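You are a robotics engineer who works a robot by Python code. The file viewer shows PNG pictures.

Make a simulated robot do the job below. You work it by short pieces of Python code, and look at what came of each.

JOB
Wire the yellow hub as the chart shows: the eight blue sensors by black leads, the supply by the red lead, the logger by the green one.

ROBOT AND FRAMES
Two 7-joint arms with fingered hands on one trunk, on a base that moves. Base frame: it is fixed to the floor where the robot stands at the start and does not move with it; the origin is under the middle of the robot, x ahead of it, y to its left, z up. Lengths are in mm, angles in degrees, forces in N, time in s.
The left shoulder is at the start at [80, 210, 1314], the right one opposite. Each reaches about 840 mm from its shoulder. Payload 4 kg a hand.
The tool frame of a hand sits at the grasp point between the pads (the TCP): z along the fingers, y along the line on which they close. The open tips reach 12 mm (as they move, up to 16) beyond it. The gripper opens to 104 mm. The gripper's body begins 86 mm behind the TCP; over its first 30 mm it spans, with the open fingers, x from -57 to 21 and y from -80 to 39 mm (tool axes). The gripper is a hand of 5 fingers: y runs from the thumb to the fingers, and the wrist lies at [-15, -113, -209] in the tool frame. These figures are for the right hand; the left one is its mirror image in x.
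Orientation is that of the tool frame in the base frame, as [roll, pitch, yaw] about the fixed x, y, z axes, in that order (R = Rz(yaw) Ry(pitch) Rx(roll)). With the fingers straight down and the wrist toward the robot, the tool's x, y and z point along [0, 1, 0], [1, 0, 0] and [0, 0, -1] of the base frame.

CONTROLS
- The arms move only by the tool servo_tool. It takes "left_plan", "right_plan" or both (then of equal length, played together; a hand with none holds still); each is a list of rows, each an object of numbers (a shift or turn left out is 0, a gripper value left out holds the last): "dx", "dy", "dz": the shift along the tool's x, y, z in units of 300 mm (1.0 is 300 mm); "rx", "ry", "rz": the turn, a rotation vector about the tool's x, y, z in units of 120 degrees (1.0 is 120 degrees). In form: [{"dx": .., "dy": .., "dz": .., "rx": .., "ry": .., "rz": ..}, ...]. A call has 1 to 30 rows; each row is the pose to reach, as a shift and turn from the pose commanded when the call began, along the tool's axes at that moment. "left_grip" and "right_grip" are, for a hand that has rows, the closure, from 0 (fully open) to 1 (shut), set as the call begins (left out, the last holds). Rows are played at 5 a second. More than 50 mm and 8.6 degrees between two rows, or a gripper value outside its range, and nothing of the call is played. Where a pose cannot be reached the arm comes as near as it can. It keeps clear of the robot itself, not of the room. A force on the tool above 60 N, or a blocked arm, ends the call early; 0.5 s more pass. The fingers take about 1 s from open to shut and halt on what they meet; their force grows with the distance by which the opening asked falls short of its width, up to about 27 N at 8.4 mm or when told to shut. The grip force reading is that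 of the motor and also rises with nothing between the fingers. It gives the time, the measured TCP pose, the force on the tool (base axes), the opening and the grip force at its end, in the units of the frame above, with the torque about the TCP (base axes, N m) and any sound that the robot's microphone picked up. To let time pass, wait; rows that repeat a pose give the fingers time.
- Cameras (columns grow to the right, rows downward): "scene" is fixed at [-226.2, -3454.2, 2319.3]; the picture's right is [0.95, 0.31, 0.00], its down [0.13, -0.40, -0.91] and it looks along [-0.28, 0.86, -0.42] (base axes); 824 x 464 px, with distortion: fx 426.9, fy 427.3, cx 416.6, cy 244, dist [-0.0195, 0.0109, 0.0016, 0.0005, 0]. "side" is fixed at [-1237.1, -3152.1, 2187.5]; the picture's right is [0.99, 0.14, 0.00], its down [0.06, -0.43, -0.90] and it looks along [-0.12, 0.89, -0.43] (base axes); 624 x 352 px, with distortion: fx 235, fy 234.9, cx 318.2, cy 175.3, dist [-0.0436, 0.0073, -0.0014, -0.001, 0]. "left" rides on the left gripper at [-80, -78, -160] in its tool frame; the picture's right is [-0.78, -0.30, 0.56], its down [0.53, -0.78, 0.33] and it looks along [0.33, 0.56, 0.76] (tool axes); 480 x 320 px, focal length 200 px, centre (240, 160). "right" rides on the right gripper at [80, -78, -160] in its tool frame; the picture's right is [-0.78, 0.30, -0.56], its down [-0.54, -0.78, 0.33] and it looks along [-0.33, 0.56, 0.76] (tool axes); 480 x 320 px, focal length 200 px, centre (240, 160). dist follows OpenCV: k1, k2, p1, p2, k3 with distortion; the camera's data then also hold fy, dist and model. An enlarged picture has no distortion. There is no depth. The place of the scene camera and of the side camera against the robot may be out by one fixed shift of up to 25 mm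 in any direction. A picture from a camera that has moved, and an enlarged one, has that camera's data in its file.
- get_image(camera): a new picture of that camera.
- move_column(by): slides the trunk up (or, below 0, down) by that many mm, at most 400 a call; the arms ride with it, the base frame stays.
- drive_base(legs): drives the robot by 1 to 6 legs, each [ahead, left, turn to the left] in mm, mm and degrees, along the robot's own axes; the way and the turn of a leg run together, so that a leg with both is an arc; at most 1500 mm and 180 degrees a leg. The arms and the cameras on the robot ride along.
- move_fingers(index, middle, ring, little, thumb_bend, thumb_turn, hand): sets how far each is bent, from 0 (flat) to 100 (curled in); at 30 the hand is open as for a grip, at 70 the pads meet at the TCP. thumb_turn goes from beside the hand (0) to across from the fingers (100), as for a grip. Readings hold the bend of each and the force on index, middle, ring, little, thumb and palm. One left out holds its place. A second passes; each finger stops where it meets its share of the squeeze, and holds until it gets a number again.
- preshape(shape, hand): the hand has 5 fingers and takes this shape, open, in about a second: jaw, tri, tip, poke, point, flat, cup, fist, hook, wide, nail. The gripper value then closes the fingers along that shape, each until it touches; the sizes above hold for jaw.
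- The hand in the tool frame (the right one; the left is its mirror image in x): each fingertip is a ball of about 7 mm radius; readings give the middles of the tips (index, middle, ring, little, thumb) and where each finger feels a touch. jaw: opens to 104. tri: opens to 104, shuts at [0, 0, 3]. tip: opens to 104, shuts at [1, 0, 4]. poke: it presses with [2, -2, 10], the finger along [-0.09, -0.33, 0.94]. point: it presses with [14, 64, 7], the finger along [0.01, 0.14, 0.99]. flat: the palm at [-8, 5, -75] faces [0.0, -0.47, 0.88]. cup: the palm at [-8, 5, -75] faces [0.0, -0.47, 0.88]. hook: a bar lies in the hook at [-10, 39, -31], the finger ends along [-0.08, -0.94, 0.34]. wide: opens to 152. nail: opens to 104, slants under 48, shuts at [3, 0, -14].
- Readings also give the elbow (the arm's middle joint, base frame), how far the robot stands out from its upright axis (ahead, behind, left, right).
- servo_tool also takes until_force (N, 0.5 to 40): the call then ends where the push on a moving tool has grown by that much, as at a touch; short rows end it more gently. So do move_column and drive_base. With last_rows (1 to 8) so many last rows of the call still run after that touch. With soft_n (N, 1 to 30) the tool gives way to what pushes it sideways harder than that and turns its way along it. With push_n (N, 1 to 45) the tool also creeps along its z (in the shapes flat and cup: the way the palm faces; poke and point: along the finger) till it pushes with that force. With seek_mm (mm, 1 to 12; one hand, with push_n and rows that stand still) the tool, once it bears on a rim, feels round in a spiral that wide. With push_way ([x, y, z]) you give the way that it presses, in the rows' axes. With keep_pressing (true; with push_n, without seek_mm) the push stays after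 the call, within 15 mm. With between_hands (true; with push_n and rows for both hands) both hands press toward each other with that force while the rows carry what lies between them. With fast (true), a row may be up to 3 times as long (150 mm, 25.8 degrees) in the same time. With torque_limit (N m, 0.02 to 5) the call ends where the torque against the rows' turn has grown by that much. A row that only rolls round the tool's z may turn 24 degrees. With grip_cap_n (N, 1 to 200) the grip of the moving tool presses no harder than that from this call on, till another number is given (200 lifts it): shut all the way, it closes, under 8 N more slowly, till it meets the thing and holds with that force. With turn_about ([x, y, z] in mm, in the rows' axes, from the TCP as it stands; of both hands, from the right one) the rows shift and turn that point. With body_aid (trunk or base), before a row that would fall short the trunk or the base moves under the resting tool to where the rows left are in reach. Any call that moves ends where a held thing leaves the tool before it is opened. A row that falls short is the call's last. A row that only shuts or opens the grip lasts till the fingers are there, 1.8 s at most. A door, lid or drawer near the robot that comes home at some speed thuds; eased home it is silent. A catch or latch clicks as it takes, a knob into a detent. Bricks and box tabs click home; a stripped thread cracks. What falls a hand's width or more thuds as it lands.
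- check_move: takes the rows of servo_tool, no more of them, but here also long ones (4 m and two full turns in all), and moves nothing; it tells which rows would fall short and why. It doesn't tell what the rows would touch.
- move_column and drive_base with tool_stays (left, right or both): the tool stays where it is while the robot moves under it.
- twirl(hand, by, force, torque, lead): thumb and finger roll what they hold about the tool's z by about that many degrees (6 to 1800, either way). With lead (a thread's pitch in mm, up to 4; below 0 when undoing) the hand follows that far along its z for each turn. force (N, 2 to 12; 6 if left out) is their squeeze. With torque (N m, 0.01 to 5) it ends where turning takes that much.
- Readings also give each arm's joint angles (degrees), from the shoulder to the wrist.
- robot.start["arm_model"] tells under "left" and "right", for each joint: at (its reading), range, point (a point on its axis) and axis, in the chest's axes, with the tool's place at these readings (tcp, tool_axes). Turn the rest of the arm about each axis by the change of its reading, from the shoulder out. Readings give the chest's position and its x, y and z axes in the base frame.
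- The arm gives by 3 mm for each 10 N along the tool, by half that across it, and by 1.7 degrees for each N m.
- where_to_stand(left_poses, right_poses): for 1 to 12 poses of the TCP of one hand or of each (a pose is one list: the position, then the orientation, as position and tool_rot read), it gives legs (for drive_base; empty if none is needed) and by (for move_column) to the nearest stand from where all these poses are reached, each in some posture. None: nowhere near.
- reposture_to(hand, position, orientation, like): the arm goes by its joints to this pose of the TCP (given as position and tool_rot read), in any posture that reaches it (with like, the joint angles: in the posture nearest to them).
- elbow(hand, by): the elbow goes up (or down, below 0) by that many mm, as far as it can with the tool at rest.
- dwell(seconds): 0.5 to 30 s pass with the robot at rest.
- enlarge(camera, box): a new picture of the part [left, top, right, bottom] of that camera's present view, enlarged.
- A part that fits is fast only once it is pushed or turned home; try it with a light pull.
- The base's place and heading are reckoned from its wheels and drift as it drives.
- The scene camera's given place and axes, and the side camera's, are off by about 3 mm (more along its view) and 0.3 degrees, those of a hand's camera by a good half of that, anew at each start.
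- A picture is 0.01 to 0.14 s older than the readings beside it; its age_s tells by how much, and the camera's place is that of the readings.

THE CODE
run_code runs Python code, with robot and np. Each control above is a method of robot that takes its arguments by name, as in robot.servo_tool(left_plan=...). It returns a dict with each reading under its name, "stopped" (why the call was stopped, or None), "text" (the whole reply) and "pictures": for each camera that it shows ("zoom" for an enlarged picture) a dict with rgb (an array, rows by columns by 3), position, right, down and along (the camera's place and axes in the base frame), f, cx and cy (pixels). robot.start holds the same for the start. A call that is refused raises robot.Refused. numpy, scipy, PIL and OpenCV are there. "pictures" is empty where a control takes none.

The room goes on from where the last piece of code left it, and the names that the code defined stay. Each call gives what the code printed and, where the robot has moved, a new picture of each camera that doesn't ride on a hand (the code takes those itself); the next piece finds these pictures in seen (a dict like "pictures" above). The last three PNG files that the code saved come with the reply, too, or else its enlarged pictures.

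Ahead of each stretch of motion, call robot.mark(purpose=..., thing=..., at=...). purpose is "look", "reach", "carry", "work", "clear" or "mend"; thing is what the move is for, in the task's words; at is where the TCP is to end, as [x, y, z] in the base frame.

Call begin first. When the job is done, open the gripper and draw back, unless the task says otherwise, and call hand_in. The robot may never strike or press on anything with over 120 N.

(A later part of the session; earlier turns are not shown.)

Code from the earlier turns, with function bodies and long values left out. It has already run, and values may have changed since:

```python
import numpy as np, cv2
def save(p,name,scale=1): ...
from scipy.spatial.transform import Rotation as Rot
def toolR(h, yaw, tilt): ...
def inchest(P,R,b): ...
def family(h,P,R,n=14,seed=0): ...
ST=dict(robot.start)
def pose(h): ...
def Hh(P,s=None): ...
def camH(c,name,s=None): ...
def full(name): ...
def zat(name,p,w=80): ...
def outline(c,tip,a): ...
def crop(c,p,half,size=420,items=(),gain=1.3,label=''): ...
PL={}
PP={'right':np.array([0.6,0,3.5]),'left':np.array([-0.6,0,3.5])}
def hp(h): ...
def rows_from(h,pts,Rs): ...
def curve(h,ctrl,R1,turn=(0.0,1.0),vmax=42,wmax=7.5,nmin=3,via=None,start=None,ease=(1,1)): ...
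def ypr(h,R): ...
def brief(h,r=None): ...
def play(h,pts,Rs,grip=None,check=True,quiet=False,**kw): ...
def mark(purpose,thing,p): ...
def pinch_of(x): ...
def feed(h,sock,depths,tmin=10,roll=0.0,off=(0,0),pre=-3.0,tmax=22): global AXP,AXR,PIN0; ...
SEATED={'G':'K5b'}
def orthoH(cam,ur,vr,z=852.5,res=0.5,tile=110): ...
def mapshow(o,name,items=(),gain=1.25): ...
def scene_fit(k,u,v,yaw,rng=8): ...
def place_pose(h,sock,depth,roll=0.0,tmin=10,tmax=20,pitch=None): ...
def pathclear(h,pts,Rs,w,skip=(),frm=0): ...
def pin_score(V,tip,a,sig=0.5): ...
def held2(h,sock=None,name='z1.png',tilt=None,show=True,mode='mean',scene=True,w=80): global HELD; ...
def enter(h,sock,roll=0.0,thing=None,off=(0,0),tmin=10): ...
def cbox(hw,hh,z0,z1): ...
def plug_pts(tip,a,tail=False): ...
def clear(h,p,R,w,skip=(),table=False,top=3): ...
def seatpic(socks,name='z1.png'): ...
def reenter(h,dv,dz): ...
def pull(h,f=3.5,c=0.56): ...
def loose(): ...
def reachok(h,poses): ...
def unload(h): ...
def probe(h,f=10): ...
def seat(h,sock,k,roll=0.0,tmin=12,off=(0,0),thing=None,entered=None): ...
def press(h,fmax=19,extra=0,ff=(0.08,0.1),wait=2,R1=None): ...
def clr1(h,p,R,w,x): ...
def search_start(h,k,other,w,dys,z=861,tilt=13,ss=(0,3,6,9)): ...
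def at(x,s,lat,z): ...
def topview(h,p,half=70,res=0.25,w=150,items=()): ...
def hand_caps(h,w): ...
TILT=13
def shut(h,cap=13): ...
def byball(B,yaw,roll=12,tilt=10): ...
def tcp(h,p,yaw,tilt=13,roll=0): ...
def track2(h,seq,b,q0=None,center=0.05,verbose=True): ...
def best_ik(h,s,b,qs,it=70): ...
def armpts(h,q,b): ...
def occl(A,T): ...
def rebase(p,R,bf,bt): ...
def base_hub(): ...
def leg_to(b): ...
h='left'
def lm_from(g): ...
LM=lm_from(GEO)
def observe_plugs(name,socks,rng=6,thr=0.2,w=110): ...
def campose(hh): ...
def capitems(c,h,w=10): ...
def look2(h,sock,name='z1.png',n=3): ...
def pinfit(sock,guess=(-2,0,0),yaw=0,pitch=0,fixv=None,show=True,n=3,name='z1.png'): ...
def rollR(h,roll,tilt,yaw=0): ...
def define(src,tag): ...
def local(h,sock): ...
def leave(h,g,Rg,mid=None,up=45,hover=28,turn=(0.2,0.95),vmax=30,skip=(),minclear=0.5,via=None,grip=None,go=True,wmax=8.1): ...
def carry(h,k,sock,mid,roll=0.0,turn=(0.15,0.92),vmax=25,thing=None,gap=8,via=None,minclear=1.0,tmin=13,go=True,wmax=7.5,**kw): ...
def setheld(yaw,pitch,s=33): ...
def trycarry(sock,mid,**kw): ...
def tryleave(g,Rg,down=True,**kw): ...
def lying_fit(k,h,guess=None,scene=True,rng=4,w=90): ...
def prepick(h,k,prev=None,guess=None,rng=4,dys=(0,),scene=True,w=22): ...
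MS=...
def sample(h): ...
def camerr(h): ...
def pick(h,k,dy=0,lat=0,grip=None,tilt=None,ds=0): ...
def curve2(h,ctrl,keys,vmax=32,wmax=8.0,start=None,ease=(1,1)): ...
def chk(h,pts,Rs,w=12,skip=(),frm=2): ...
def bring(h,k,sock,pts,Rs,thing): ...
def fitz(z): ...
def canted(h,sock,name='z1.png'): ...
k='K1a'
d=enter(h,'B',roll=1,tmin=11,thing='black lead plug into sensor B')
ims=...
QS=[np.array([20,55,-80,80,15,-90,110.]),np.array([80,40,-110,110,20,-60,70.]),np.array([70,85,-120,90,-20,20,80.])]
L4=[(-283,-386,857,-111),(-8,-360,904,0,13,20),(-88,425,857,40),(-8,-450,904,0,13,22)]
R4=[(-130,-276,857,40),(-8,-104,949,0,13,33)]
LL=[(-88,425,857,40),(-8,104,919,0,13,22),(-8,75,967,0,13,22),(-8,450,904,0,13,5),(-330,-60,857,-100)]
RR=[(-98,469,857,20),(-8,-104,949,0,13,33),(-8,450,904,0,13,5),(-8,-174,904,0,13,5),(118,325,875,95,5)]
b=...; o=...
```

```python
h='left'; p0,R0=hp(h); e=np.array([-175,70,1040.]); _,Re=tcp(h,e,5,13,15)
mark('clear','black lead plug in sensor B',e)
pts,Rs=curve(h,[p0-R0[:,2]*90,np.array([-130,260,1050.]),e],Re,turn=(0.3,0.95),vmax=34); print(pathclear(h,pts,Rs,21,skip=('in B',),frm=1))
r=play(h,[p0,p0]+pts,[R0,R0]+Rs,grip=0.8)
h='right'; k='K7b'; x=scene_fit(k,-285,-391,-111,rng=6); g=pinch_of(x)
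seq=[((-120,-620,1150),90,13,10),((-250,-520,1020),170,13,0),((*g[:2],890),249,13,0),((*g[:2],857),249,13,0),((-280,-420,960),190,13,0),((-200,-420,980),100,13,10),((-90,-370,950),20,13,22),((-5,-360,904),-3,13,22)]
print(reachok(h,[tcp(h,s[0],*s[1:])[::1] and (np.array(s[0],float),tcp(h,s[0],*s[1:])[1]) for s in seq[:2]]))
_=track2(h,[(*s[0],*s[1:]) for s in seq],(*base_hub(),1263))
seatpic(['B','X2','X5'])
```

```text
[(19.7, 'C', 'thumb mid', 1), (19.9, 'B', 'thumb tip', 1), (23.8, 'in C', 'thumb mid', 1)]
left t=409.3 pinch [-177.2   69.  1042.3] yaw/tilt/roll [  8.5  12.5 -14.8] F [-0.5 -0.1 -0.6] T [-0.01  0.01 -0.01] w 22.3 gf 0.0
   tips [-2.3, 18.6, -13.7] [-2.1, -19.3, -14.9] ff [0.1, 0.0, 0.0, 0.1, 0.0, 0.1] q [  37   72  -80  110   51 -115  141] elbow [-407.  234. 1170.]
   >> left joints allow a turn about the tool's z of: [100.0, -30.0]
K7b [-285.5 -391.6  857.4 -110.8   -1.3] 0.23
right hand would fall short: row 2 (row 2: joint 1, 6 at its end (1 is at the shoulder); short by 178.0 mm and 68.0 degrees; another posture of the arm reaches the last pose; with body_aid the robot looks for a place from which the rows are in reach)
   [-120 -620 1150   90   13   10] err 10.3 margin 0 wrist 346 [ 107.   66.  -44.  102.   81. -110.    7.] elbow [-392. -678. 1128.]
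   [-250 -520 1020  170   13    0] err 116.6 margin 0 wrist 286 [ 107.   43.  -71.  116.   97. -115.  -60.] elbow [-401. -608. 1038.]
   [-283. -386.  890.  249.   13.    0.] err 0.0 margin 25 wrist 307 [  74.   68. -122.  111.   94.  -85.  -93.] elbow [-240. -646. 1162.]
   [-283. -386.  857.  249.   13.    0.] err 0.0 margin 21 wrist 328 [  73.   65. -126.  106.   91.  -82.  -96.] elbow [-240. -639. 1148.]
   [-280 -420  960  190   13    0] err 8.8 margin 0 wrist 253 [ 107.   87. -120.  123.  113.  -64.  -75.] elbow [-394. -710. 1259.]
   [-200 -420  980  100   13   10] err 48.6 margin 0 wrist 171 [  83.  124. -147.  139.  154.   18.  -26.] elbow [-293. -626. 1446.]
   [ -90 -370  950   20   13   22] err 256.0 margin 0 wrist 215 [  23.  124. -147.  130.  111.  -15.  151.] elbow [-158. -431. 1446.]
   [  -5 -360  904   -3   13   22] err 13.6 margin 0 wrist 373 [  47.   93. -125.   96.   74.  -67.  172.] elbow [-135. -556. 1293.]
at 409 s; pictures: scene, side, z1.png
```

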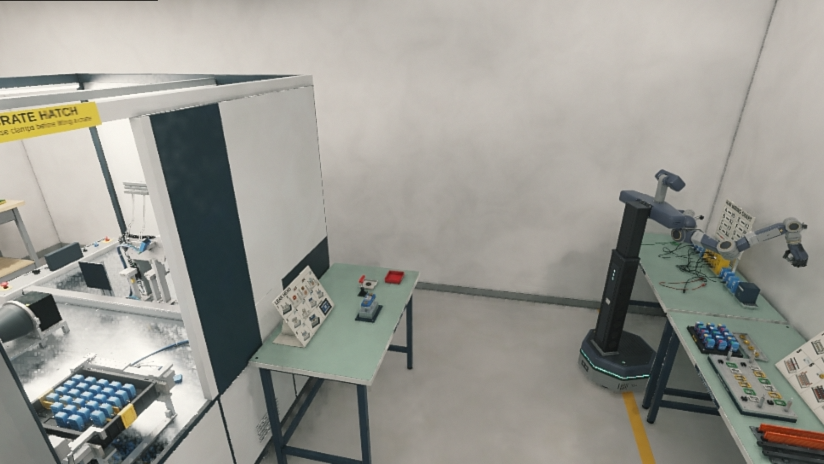

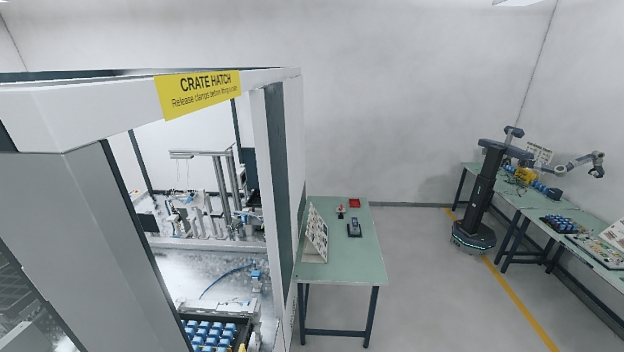

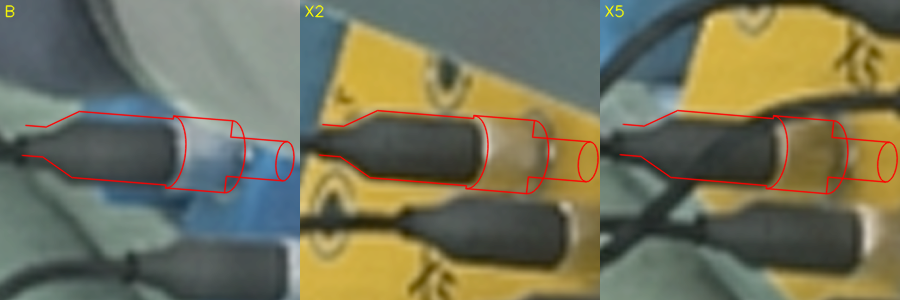

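```python
def bywrist(h,w,yaw,tilt=13,roll=0):
    sg=1 if h=='right' else -1; _,R=tcp(h,w,yaw,tilt,roll); return np.asarray(w,float)-R@(np.array([-15*sg,-113,-209.])-PP[h])
b=(*base_hub(),1263)
P,R=pose('right'); print('wrist now',Hh(P+R@np.array([-15,-113,-209.])).round(0),'at pick',(g+tcp('right',g,249)[1]@(np.array([-15,-113,-209.])-PP['right'])).round(0))
for wm in ((-150,-380,1200),(-190,-300,1190),(-130,-330,1190)):
    print(wm)
    seq=[((-90,-520,1330),70,13,10),(np.array(wm)+[0,-40,40],130,13,0),(wm,190,13,0),((-159,-375,1100),249,13,0),((-159,-375,1047),249,13,0),((-165,-360,1150),235,13,0),(wm,170,13,0),(np.array(wm)+[-40,-30,0],100,13,10),((-180,-350,1190),40,13,22),((-90,-370,1140),0,13,22),((-62,-368,1127),-3,13,22)]
    _=track2('right',[(*bywrist('right',*s),*s[1:]) for s in seq],b)
```

```text
wrist now [ -17. -710. 1479.] at pick [-157. -370. 1043.]
(-150, -380, 1200)
   [   4. -490. 1128.   70.   13.   10.] err 0.0 margin 20 wrist 331 [ 87.  75. -63. 105.  66. -94.  54.] elbow [-295. -680. 1179.]
   [-103. -301. 1055.  130.   13.    0.] err 0.0 margin 23 wrist 246 [ 84.  60. -79. 124.  71. -76.  18.] elbow [-297. -648. 1109.]
   [-229. -280. 1015.  190.   13.    0.] err 0.0 margin 24 wrist 255 [ 79.  60. -91. 122.  96. -82. -33.] elbow [-274. -641. 1115.]
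   [-286. -391.  915.  249.   13.    0.] err 0.0 margin 25 wrist 290 [  77.   69. -118.  115.   95.  -89.  -91.] elbow [-251. -654. 1165.]
   [-286. -391.  862.  249.   13.    0.] err 0.0 margin 21 wrist 322 [  75.   65. -125.  107.   90.  -84.  -96.] elbow [-249. -644. 1147.]
   [-292. -345.  965.  235.   13.    0.] err 0.0 margin 26 wrist 262 [  74.   72. -110.  121.  103.  -85.  -73.] elbow [-239. -650. 1175.]
   [-190. -259. 1015.  170.   13.    0.] err 0.0 margin 24 wrist 255 [ 78.  73. -97. 122.  93. -60. -15.] elbow [-256. -661. 1177.]
   [-123. -337.  998.  100.   13.   10.] err 0.0 margin 16 wrist 214 [  90.   72. -101.  130.   54.  -68.   61.] elbow [-311. -684. 1176.]
   [-111. -338.  976.   40.   13.   22.] err 0.0 margin 16 wrist 235 [ 74.  64. -98. 126.  45. -99. 127.] elbow [-249. -637. 1133.]
   [ -30. -405.  926.    0.   13.   22.] err 0.0 margin 13 wrist 332 [  72.   57.  -94.  105.   40. -101.  148.] elbow [-253. -620. 1103.]
   [  -3. -406.  913.   -3.   13.   22.] err 0.0 margin 15 wrist 362 [ 68.  56. -91.  98.  39. -99. 148.] elbow [-241. -608. 1099.]
(-190, -300, 1190)
   [   4. -490. 1128.   70.   13.   10.] err 0.0 margin 20 wrist 331 [ 87.  75. -63. 105.  66. -94.  54.] elbow [-295. -680. 1179.]
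   [-143. -221. 1045.  130.   13.    0.] err 0.0 margin 17 wrist 219 [ 68.  62. -87. 130.  56. -73.  42.] elbow [-231. -619. 1124.]
   [-269. -200. 1005.  190.   13.    0.] err 0.0 margin 22 wrist 244 [ 60.  63. -97. 124.  85. -67. -14.] elbow [-200. -595. 1130.]
   [-286. -391.  915.  249.   13.    0.] err 0.0 margin 27 wrist 290 [  75.   71. -119.  115.   97.  -87.  -92.] elbow [-244. -653. 1176.]
   [-286. -391.  862.  249.   13.    0.] err 0.0 margin 21 wrist 322 [  74.   66. -126.  107.   91.  -82.  -96.] elbow [-243. -644. 1153.]
   [-292. -345.  965.  235.   13.    0.] err 0.0 margin 26 wrist 262 [  73.   73. -110.  121.  104.  -83.  -73.] elbow [-236. -651. 1181.]
   [-230. -179. 1005.  170.   13.    0.] err 0.0 margin 22 wrist 244 [ 59.  68. -99. 124.  74. -57.   9.] elbow [-190. -599. 1154.]
   [-163. -257.  988.  100.   13.   10.] err 0.0 margin 12 wrist 197 [  71.   59. -103.  134.   36.  -84.   78.] elbow [-243. -620. 1113.]
   [-111. -338.  976.   40.   13.   22.] err 0.0 margin 12 wrist 235 [  74.   58.  -96.  126.   41. -103.  122.] elbow [-261. -627. 1106.]
   [ -30. -405.  926.    0.   13.   22.] err 0.0 margin 11 wrist 332 [  72.   53.  -91.  105.   36. -103.  144.] elbow [-261. -611. 1086.]
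   [  -3. -406.  913.   -3.   13.   22.] err 0.0 margin 13 wrist 362 [  68.   53.  -88.   98.   35. -101.  145.] elbow [-248. -599. 1083.]
(-130, -330, 1190)
   [   4. -490. 1128.   70.   13.   10.] err 0.0 margin 20 wrist 331 [ 87.  75. -63. 105.  66. -94.  54.] elbow [-295. -680. 1179.]
   [ -83. -251. 1045.  130.   13.    0.] err 0.0 margin 28 wrist 270 [ 71.  62. -82. 119.  65. -71.  27.] elbow [-244. -627. 1122.]
   [-209. -230. 1005.  190.   13.    0.] err 0.0 margin 31 wrist 286 [ 65.  61. -90. 115.  93. -76. -28.] elbow [-222. -608. 1119.]
   [-286. -391.  915.  249.   13.    0.] err 0.0 margin 25 wrist 290 [  77.   69. -118.  115.   95.  -89.  -91.] elbow [-251. -654. 1165.]
   [-286. -391.  862.  249.   13.    0.] err 0.0 margin 21 wrist 322 [  75.   65. -125.  107.   90.  -84.  -96.] elbow [-249. -644. 1146.]
   [-292. -345.  965.  235.   13.    0.] err 0.0 margin 26 wrist 262 [  74.   72. -110.  121.  103.  -85.  -73.] elbow [-239. -650. 1175.]
   [-170. -209. 1005.  170.   13.    0.] err 0.0 margin 31 wrist 286 [ 65.  70. -95. 115.  88. -59.  -8.] elbow [-206. -620. 1163.]
   [-103. -287.  988.  100.   13.   10.] err 0.0 margin 22 wrist 242 [ 76.  65. -98. 125.  47. -75.  67.] elbow [-254. -645. 1141.]
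   [-111. -338.  976.   40.   13.   22.] err 0.0 margin 13 wrist 235 [  74.   60.  -96.  126.   43. -101.  124.] elbow [-257. -631. 1115.]
   [ -30. -405.  926.    0.   13.   22.] err 0.0 margin 12 wrist 332 [  72.   55.  -92.  105.   37. -103.  146.] elbow [-258. -614. 1092.]
   [  -3. -406.  913.   -3.   13.   22.] err 0.0 margin 14 wrist 362 [  68.   54.  -90.   98.   37. -101.  146.] elbow [-246. -602. 1089.]
at 409 s; pictures: none, as the robot has not moved
```

```python
def playlong(h,pts,Rs,grip=None,lift=0,**kw):
    """a long way in as few calls as the 30 rows and half a turn allow"""
    i=0; r=None
    while i<len(pts):
        R0=hp(h)[1]; ang=np.cumsum([np.degrees(Rot.from_matrix(a.T@b).magnitude()) for a,b in zip([R0]+Rs[i:-1],Rs[i:])])
        left=len(pts)-i; n=left if left<=30 and ang[-1]<172 else min(30,int((ang<165).sum()),int(np.ceil(left/2))+2)
        r=play(h,[q+[0,0,lift] for q in pts[i:i+n]],Rs[i:i+n],grip=grip,quiet=i+n<len(pts),**kw); i+=n
        if r['stopped'] or 'out of reach' in r['text']: print('STOPPED',r['stopped']); brief(h,r); break
    return r
h='right'; Rg=toolR(h,x[3],TILT)
ctrl=[(10,-480,1170),(-60,-250,1090),(-230,-200,1030),g+[-10,30,110],g+[0,0,32]]
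pts,Rs=curve2(h,ctrl,[(0.3,rollR(h,0,13,72)),(0.58,toolR(h,135,13)),(0.8,toolR(h,200,13)),(0.985,Rg)],vmax=44,wmax=8.0)
print(len(pts),pathclear(h,pts,Rs,21)); print([(np.round(p_).astype(int).tolist(),int(ypr(h,R_)[0])) for p_,R_ in zip(pts[::4],Rs[::4])])
o_=track2(h,[(*p_,ypr(h,R_)[0],13,0) for p_,R_ in zip(pts[::3],Rs[::3])],b,verbose=False); print([(int(a[0]),int(a[1])) for a in o_])
print(robot.check_move(right_plan=rows_from(h,pts[:20],Rs[:20]))['text'].split('\n')[0])
if max(a[0] for a in o_)<1:
    mark('reach','black lead plug for sensor H',g)
    r=playlong(h,pts,Rs,grip=0.79); prepick(h,k)
```

```text
31 [(21.2, 'K7b', 'thumb tip', 30), (129.8, 'in G', 'wrist', 30), (134.3, 'R2', 'little', 30)]
[([52, -691, 1262], 39), ([17, -549, 1202], 61), ([-34, -426, 1147], 92), ([-82, -354, 1107], 123), ([-141, -306, 1064], 155), ([-203, -294, 1020], -173), ([-256, -321, 972], -142), ([-283, -372, 914], -112)]
[(0, 17), (0, 17), (0, 18), (0, 18), (0, 20), (0, 23), (0, 25), (0, 27), (0, 25), (0, 24), (0, 26)]
every row is in reach
right t=416.9 pinch [-281.3 -387.8  890.8] yaw/tilt/roll [-110.9   13.     0.2] F [-0.5  0.7  0.2] T [-0.04 -0.02 -0.01] w 21.7 gf 0.0
   tips [1.8, 19.2, -13.3] [1.8, -18.9, -14.9] ff [0.0, 0.0, 0.0, 0.1, 0.0, 0.0] q [  79   60 -117  110   87  -95  -94] elbow [-279. -643. 1120.]
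   >> right joints allow a turn about the tool's z of: [90.0, -160.0]
K7b first fit [-285.  -395.9  857.4 -109.4    1.3] 0.23 | hand camera [-284.8 -395.7  857.4 -109.8    0.7] good 0.91
footprint 0 [(111.3, 'R2', 'wrist'), (112.2, 'in G', 'wrist'), (129.0, 'logger', 'wrist')]
pinch target [-282.8 -390.   857.4]
at 417 s; pictures: scene, side, z1.png
```

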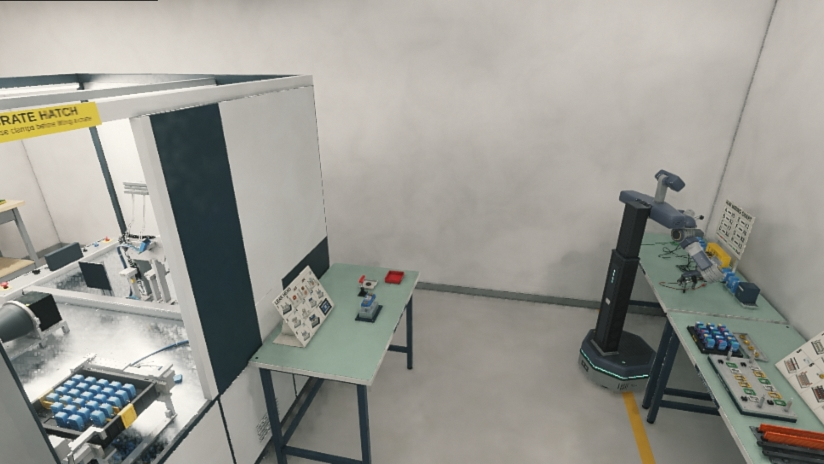

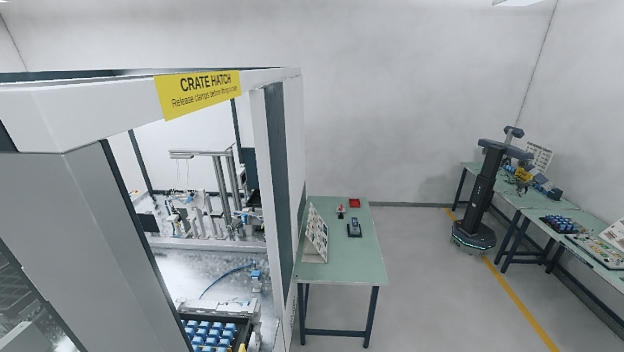

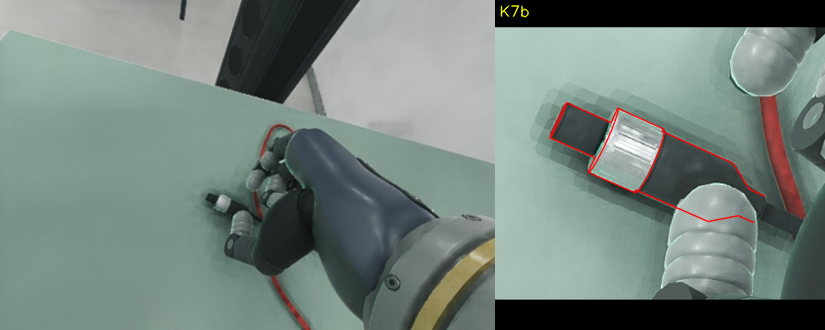

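```python
MS['right']=MS['right'][1:]+[np.array([79.5,-77.5,-160.3])]
CUR=k; print(pick(h,k,dy=4)); print(np.round(MS['right'],1))
```

```text
right t=419.4 pinch [-283.8 -387.2  858.8] yaw/tilt/roll [-105.8   12.8   -0. ] F [-0.3  1.   2.8] T [-0.02 -0.02 -0.02] w 22.3 gf 0.0
   tips [3.3, 18.3, -13.7] [2.5, -18.0, -14.8] ff [0.5, 0.0, 0.1, 0.0, 1.4, 0.1] q [  77   57 -121  106   83  -93  -99] elbow [-271. -632. 1113.]
   >> right_touch: [[-0.7, 16.1, -6.5], -, -, -, [-2.3, -21.1, -7.3]] | right joints allow a turn about the tool's z of: [80.0, -150.0] | stopped in row 10 (right hand): the force on the tool changed by as much as was asked; the commanded pose now lies on the row's line, as far along as the tool got
right t=420.3 pinch [-282.9 -388.2  858.1] yaw/tilt/roll [-105.8   12.8   -0.1] F [-0.3 -0.5 -0.1] T [0.01 0.03 0.03] w 12.6 gf 11.0
   tips [2.8, 10.3, -13.6] [2.8, -14.7, -15.8] ff [3.1, 0.0, 0.0, 0.0, 3.1, 0.1] q [  77   57 -121  106   83  -93  -99] elbow [-268. -631. 1107.]
   >> left_mean force: [0.0, 0.28, 0.12] | right_mean force: [0.15, -0.14, 1.61] | right_touch: [[2.9, 6.4, -14.0], -, -, -, [2.6, -8.9, -16.2]] | right joints allow a turn about the tool's z of: [80.0, -150.0]
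held: tip [-291.2 -419.6  859.3] yaw,pitch [-105.9    2.2] good 0.86 grip pt [-0.6  0. ] s 32.5 in-hand yaw,pitch [ 0.1 10.6]  
True
[[  79.1  -76.7 -160.8]
 [  79.5  -77.5 -160.3]
 [  80.4  -78.4 -159.4]
 [  80.2  -77.5 -159.8]]
at 421 s; pictures: scene, side, z1.png
```

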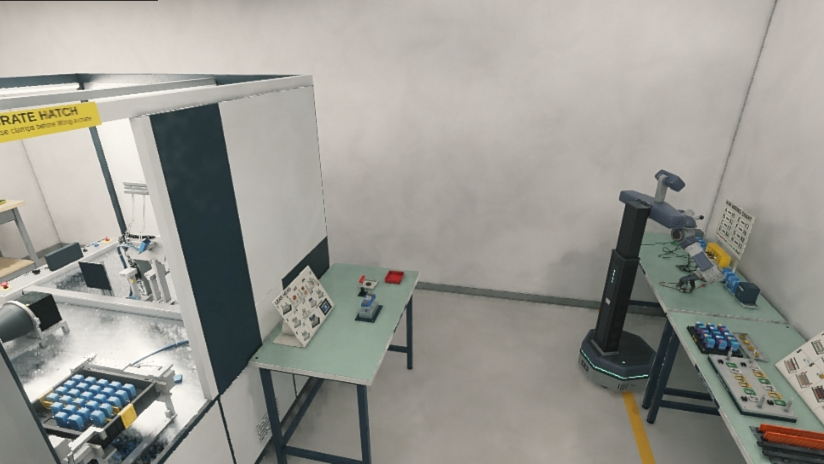

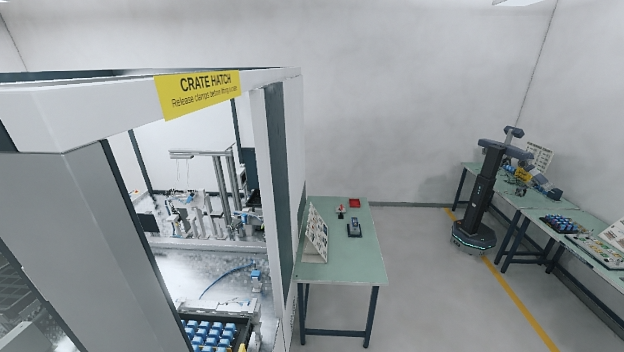

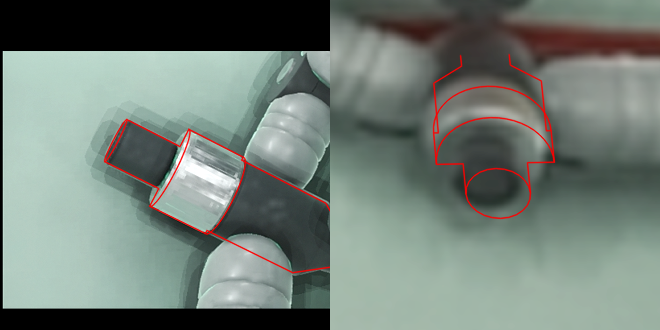

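```python
p=hp(h)[0]; setheld(0,11,32.5); e,Re=place_pose(h,'H',-9,20,tmin=13)
ctrl=[p+(-5,10,130),(-270,-230,1040),(-130,-250,1040),e+[-85,-10,75],e+[-16,0,7],e]
pts,Rs=curve2(h,ctrl,[(0.08,None),(0.36,toolR(h,205,13)),(0.58,toolR(h,125,13)),(0.75,Rot.from_euler('z',55,degrees=True).as_matrix()@rollR(h,15,13)),(0.93,Re)],vmax=30,wmax=8.0)
print(len(pts),pathclear(h,pts,Rs,12,skip=(k,),frm=2)); print([(np.round(p_).astype(int).tolist(),int(ypr(h,R_)[0])) for p_,R_ in zip(pts[::4],Rs[::4])])
def trackR(h,pts,Rs,step=2):
    seq=[]
    for p_,R_ in list(zip(pts,Rs))[::step]+[(pts[-1],Rs[-1])]:
        z_,x_,y_=Rot.from_matrix(R_@toolR(h,0,0).T).as_euler('ZXY',degrees=True); seq.append((*p_,z_,-y_,x_*(1 if h=='right' else -1)))
    o_=track2(h,seq,(*base_hub(),ST['chest position'][2]),verbose=False); print([(int(a[0]),int(a[1])) for a in o_],o_[-1][2].round(0)); return max(a[0] for a in o_)
if trackR(h,pts,Rs)<1:
    mark('carry','black lead plug to sensor H',e+[18,0,0])
    r=playlong(h,[p]+pts,[hp(h)[1]]+Rs,grip=1.0,grip_cap_n=13,lift=0.8); sample(h); held2(h,'H',shift=local(h,'H'))
```

```text
38 [(20.9, 'in G', 'thumb mid', 37), (32.6, 'H', 'thumb tip', 37), (35.3, 'logger', 'index base', 37)]
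[([-283, -387, 866], -105), ([-276, -352, 948], -124), ([-254, -318, 987], -155), ([-223, -299, 1005], 173), ([-190, -295, 1008], 141), ([-159, -304, 999], 110), ([-135, -316, 986], 78), ([-111, -331, 968], 45), ([-89, -346, 947], 14), ([-46, -359, 906], -4)]
[(0, 22), (0, 21), (0, 26), (0, 28), (0, 24), (0, 20), (0, 16), (0, 13), (0, 10), (0, 9), (0, 8), (0, 9), (0, 11), (0, 15), (0, 14), (0, 8), (0, 4), (0, 1), (0, 6), (0, 6)] [  63.   43.  -88.  103.   25. -108.  146.]
right t=429.3 pinch [ -41.3 -358.9  903.8] yaw/tilt/roll [ -4.1  11.9 -19.8] F [-0.9 -0.  -0.3] T [0.01 0.01 0.02] w 10.1 gf 5.6
   tips [3.4, 11.1, -14.3] [3.1, -14.3, -15.1] ff [5.9, 0.0, 0.1, 0.1, 5.9, 0.1] q [  63   42  -86  103   23 -109  144] elbow [-264. -558. 1042.]
   >> right_touch: [[4.5, 6.0, -13.9], -, -, -, [3.3, -8.9, -14.0]] | right joints allow a turn about the tool's z of: [30.0, -360.0]
ledG [ 0.2 -1.4] | ledH [ 0.  -0.6] | right G [-0.2 -0.4] 0.29 | 
local shift [-0.   0.9]
held: tip [  -7.5 -356.6  903.9] yaw,pitch [ 0.3 -1.9] good 0.79 grip pt [-1.6 -0.7] s 34.0 in-hand yaw,pitch [ 0.6 14.4] scene: +1.5 along the ray (score 0.19) unused tip-socket [-7.5  2.7 -0.6]
at 430 s; pictures: scene, side, z1.png
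```

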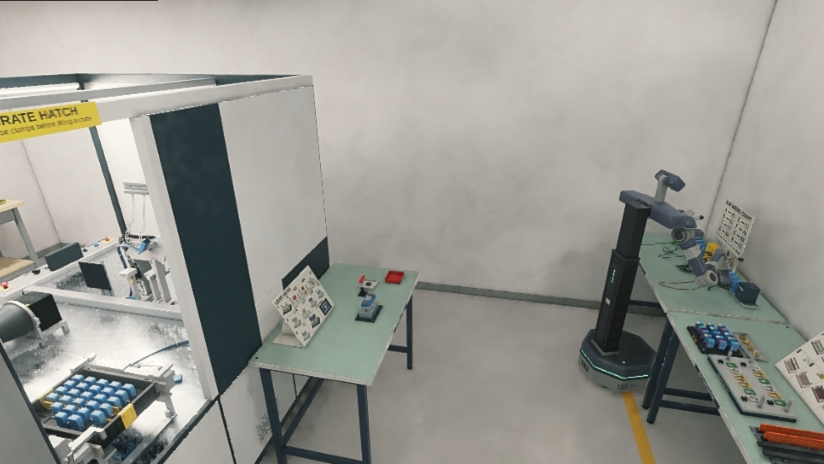

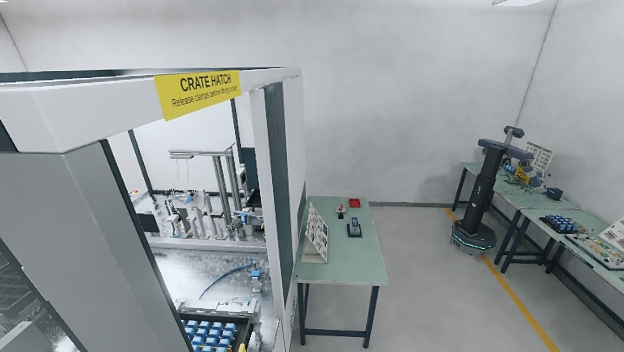

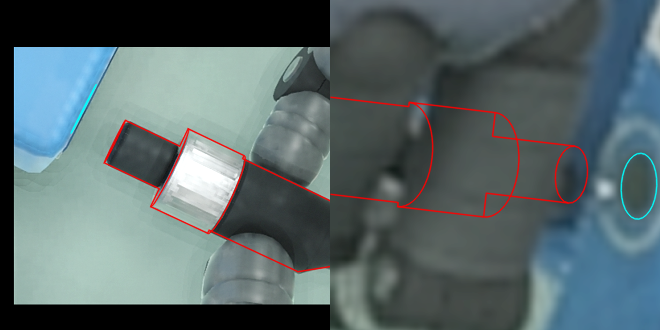

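```python
sh=local(h,'H'); tip,a=held2(h,'H',shift=sh,fixd=2.8,show=False)
def avg(name,p,w=136,n=5):
    zs=[zat(name,p,w) for i in range(n)]
    if zs[0] is None: return None
    c=camH(zs[0],name); c['rgb']=np.mean([z['rgb'] for z in zs],0).astype(np.uint8); return c
def ring(sock): th=np.linspace(0,2*np.pi,30); return [(LM[sock]+np.c_[0*th,4.8*np.cos(th),4.8*np.sin(th)],(0,255,255))]
cS=avg('scene',LM['H']); cL=avg('left',LM['H'],80); ims=[crop(cS,tip,22,450,gain=2.6),crop(cS,tip,22,450,outline(cS,tip,a)+ring('H'),gain=2.6)]
if cL is not None: ims+=[crop(cL,tip,40,450,gain=1.8),crop(cL,tip,40,450,outline(cL,tip,a)+ring('H'),gain=1.8)]
save(np.hstack(ims),'z1.png')
```

```text
ledG [ 0.2 -1.4] | ledH [ 0.  -0.6] | right G [-0.1 -0.4] 0.29 | 
local shift [-0.1  0.9]
held: tip [  -8.  -356.9  901.2] yaw,pitch [0.8 0.6] good 0.65 grip pt [0.3 3.1] s 32.7 in-hand yaw,pitch [-0.6 12.3] scene: +1.2 along the ray (score 0.20) tip-socket [-8.   2.4 -3.3]
at 430 s; pictures: z1.png
```

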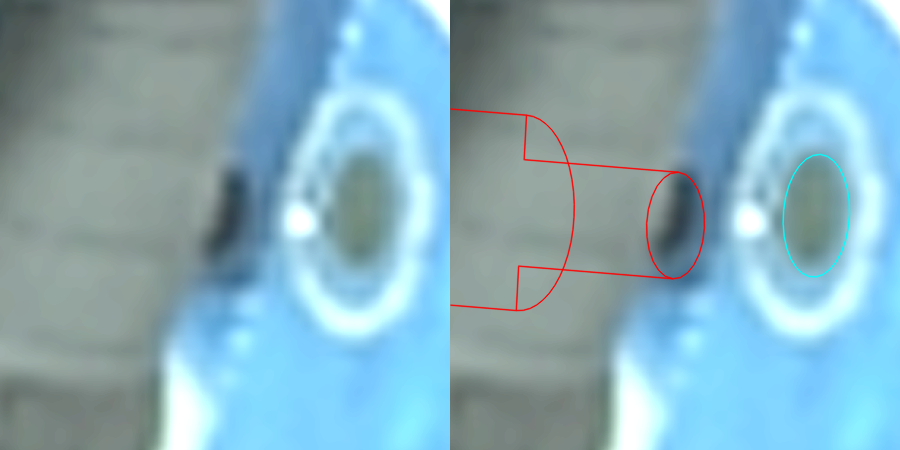

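```python
import inspect
print(h,k,CUR,sh)
held2(h,'H',shift=sh,fixd=2.1)
print(hp(h)[0], ST['right_ft_force'])
```

```text
right K7b K7b [-0.06206124  0.88034379  0.        ]
held: tip [  -7.9 -356.8  901.9] yaw,pitch [ 0.7 -0.1] good 0.65 grip pt [-0.1  2.2] s 33.0 in-hand yaw,pitch [-0.4 12.9] scene: +1.5 along the ray (score 0.20) tip-socket [-7.9  2.5 -2.6]
[ -41.29924229 -358.94554034  903.84394866] [-0.9, -0.1, -0.3]
at 430 s; pictures: z1.png
```

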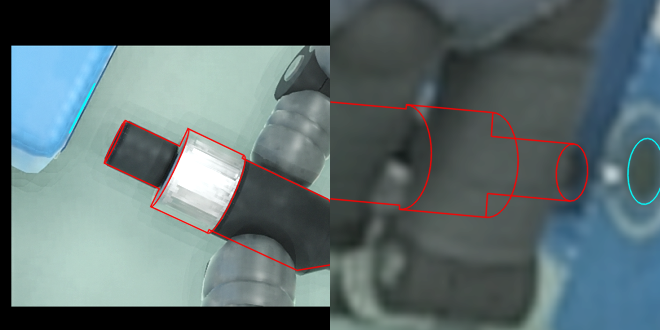

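```python
p,R=hp(h); tip=p+R@(HELD['tip']-PP[h]); a=R@HELD['a']
zs=[zat('scene',tip,136) for i in range(6)]; cS=camH(zs[0],'scene'); cS['rgb']=np.mean([z['rgb'] for z in zs],0).astype(np.uint8)
th=np.linspace(0,2*np.pi,30); e_=[(LM['H']+np.c_[0*th,4.8*np.cos(th),4.8*np.sin(th)],(0,255,255))]
save(np.hstack([crop(cS,tip+[-8,0,0],32,560,gain=2.6),crop(cS,tip+[-8,0,0],32,560,outline(cS,tip,a)+e_,gain=2.6)]),'z1.png')
pts,Rs=feed(h,'H',[-1,0.7,2.2,3.5,4.7,5.8,12,20],roll=20,pre=-2.5,tmin=12)
print(robot.check_move(right_plan=rows_from(h,pts,Rs))['text'][:400])
print(ST['right_joints'] if 'right_joints' in ST else [x for x in ST])
```

```text
every row is in reach
right fingertips at the last pose, as now bent (base frame): [[1005.0, -560.0, 902.0], [983.0, -563.0, 945.0], [965.0, -564.0, 949.0], [952.0, -565.0, 950.0], [1001.0, -537.0, 911.0]]
['stopped', 'text', 'time_s', 'left_position', 'left_tool_rot', 'left_ft_force', 'left_wrist_torque', 'left_width', 'left_grasp_force', 'left_shape', 'left_bend', 'left_finger forces', 'left_fingertips', 'left_joint angles', 'left_elbow', 'right_position', 'right_tool_rot', 'right_ft_force', 'right_wrist_torque', 'right_width', 'right_grasp_force', 'right_shape', 'right_bend', 'right_finger forces', 'right_fingertips', 'right_joint angles', 'right_elbow', 'trunk travel left (down, up)', 'robot x, y, heading', 'stands out', 'chest position', 'chest axes', 'pictures', 'arm_model', "right joints allow a turn about the tool's z of", 'right_touch', 'stopped in row 8 (right hand)', 'left_mean force', 'right_mean force', 'stopped in row 1 (right hand)', 'stopped in row 12 (right hand)', 'heard', 'stopped in row 9 (right hand)', 'stopped in row 10 (right hand)', 'stopped in row 13 (right hand)', 'stopped in row 7 (right hand)', 'stopped in row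 5 (right hand)', "left joints allow a turn about the tool's z of", 'left_touch', 'stopped in row 10 (left hand)', 'stopped in row 6 (left hand)', 'stopped in row 13 (left hand)', 'stopped in row 8 (left hand)', 'left hand out of reach, approached as far as the arm can', 'stopped in row 12 (left hand)', 'stopped in row 9 (left hand)', 'stopped in row 11 (left hand)', 'stopped in row 14 (left hand)']
at 430 s; pictures: scene, side, z1.png
```

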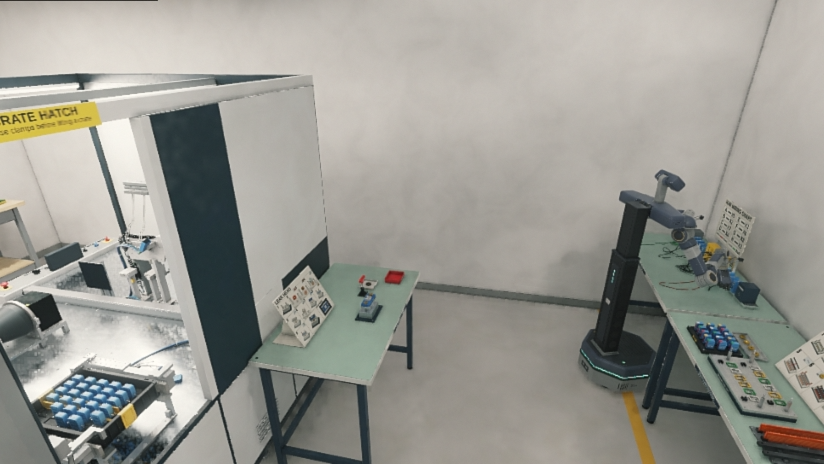

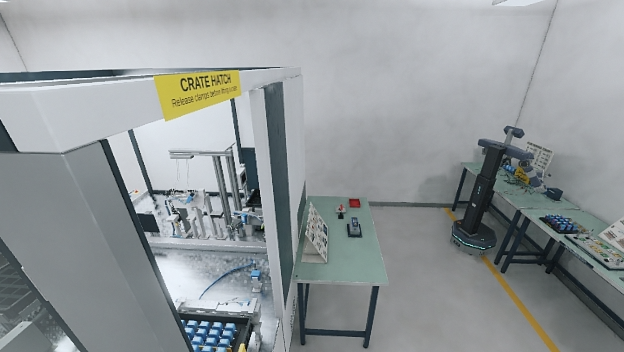

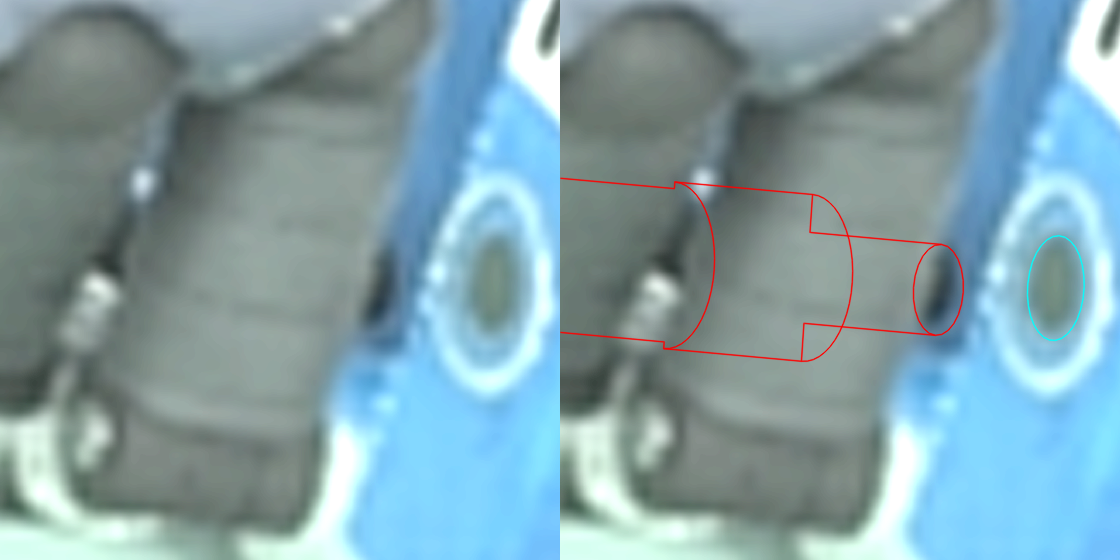

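```python
d=enter(h,'H',roll=20,tmin=12,off=(0,0.4),thing='black lead plug into sensor H')
look2(h,'H')
```

```text
clearance at home [(11.4, 'H', 'thumb tip'), (14.3, 'logger', 'index base'), (20.8, 'G', 'thumb mid')]
right t=431.8 pinch [ -27.9 -361.7  907.7] yaw/tilt/roll [ -4.8  12.4 -19.9] F [-3.3  0.2  0. ] T [ 0.01 -0.05  0.  ] w 10.0 gf 13.1
   tips [2.5, 11.7, -14.0] [2.7, -13.0, -16.2] ff [8.9, 0.0, 0.1, 0.0, 8.5, 0.0] q [  61   43  -84  101   24 -108  144] elbow [-257. -556. 1045.]
   >> right_touch: [[2.7, 6.7, -14.7], -, -, -, [1.9, -7.9, -14.7]] | right joints allow a turn about the tool's z of: [40.0, -360.0]
depth 5.6 off axis [-0.6  0.9]
at 432 s; pictures: scene, side, z1.png
```

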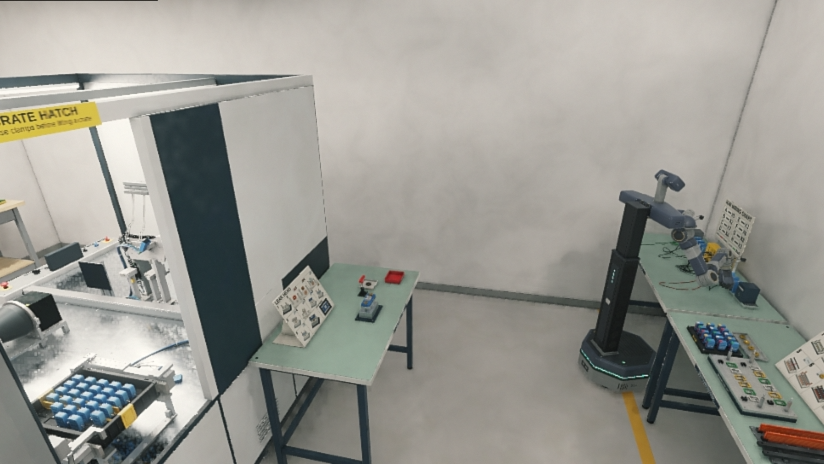

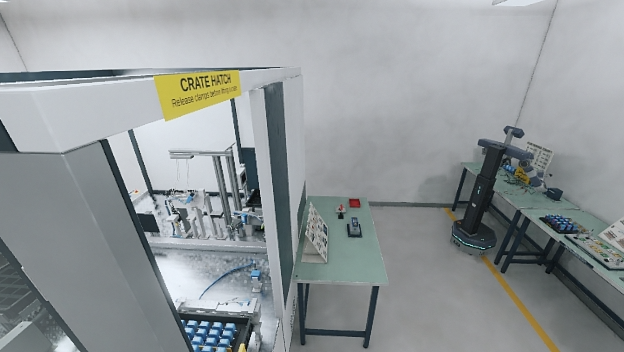

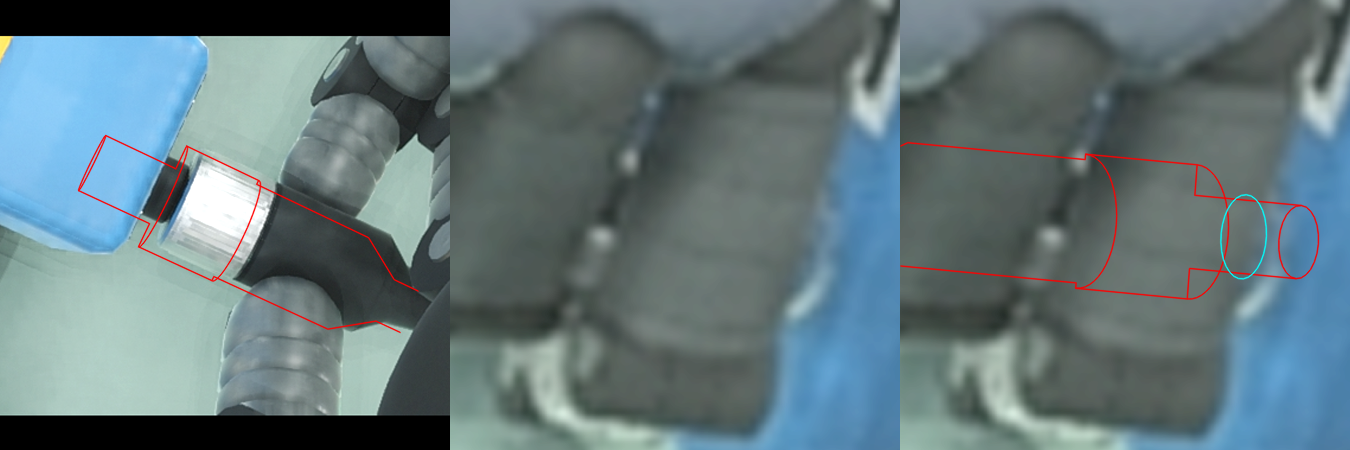

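```python
x=canted(h,'H')
```

```text
ledG [ 0.6 -1. ] | ledH [ 0.6 -0.6] | right G [-0.  -0.2] 0.30 | 
local shift [-0.5  0.7]
depth, dv, yaw, pitch [ 3.  -0.1  0.6 -0.2] 0.26
at 432 s; pictures: z1.png
```

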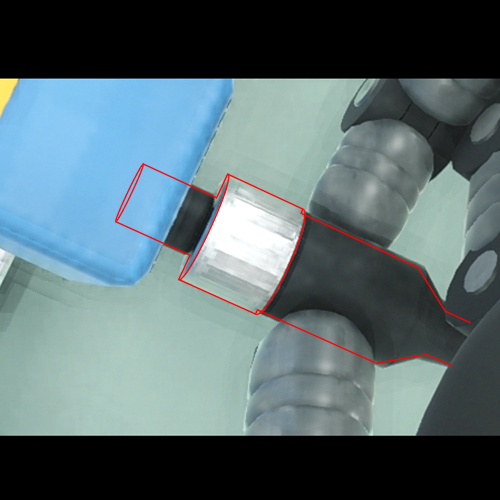

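```python
p0,R0=hp(h)
R1=Rot.from_euler('z',-2.5,degrees=True).as_matrix()@R0
ok=press(h,fmax=19,extra=2,R1=R1)
print(ok)
if ok:
    f=pull(h)
x=canted(h,'H')
```

```text
right t=434.8 pinch [ -19.7 -359.9  906.7] yaw/tilt/roll [ -7.8  11.9 -19.8] F [-6.2 -2.1 -0.4] T [ 0.01 -0.11 -0.04] w 7.7 gf 26.8
   tips [3.2, 11.3, -12.9] [1.3, -12.4, -16.1] ff [25.8, 0.0, 0.1, 0.1, 23.6, 0.0] q [  58   44  -82   98   25 -109  146] elbow [-248. -550. 1046.]
   >> right_touch: [[3.1, 7.0, -12.3], -, -, -, [0.4, -8.5, -15.4]] | right joints allow a turn about the tool's z of: [30.0, -360.0] | heard: snap | stopped in row 12 (right hand): the force on the tool changed by as much as was asked; the commanded pose now lies on the row's line, as far along as the tool got
depth 13.8 off axis [ 1.2 -0.1]
True
pull: mean force [3.8 0.6 1.4] moved [-1.1 -1.5 -1.1] depth 12.7 []
ledG [ 0.8 -0.2] | ledH [0.8 0. ] | right G [0.1 0.7] 0.29 | 
local shift [-0.7 -0.1]
depth, dv, yaw, pitch [10.9 -0.2 -0.2  1.1] 0.19
at 436 s; pictures: scene, side, z1.png
```

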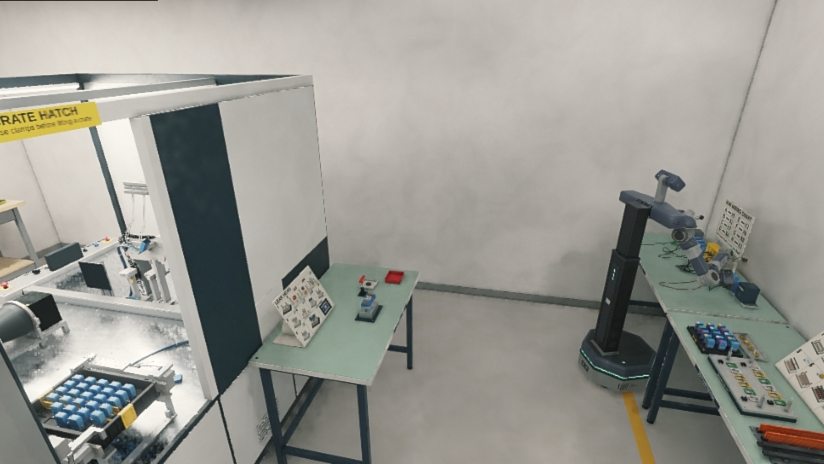

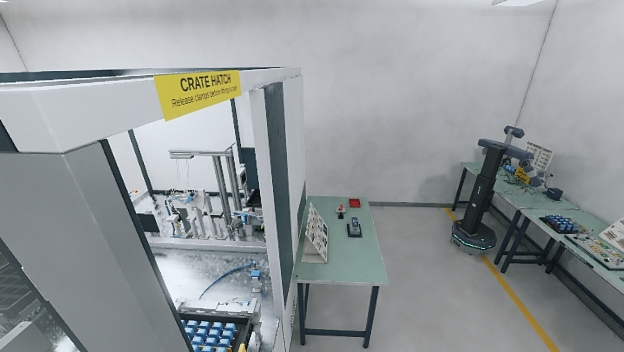

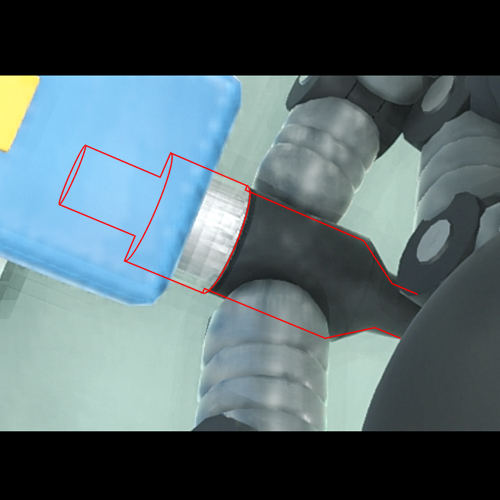

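```python
SEATED['H']='K7b'
```

```text
at 436 s; pictures: none, as the robot has not moved
```

```python
o1=orthoH('scene',(-470,200),(-560,620),res=1.0)
o2=orthoH('left',(-470,200),(-560,620),res=1.0)
o3=orthoH('right',(-470,200),(-560,620),res=1.0)
mapshow(o1,'z1.png',gain=1.5); mapshow(o2,'z2.png'); mapshow(o3,'z3.png')
print({k:v.round(0) for k,v in PL.items() if k not in SEATED.values()})
```

```text
{'R1': array([-103., -180.,  857.,   45.,    0.]), 'R2': array([-125., -272.,  857.,   40.,    3.]), 'Ga': array([-84., 427., 857.,  15.,   2.]), 'Gb': array([-92., 471., 857.,  12.,   1.]), 'K8a': array([118., 350., 857.,  95.,   0.]), 'K8b': array([162., 354., 857.,  95.,   0.])}
at 436 s; pictures: z1.png, z2.png, z3.png
```

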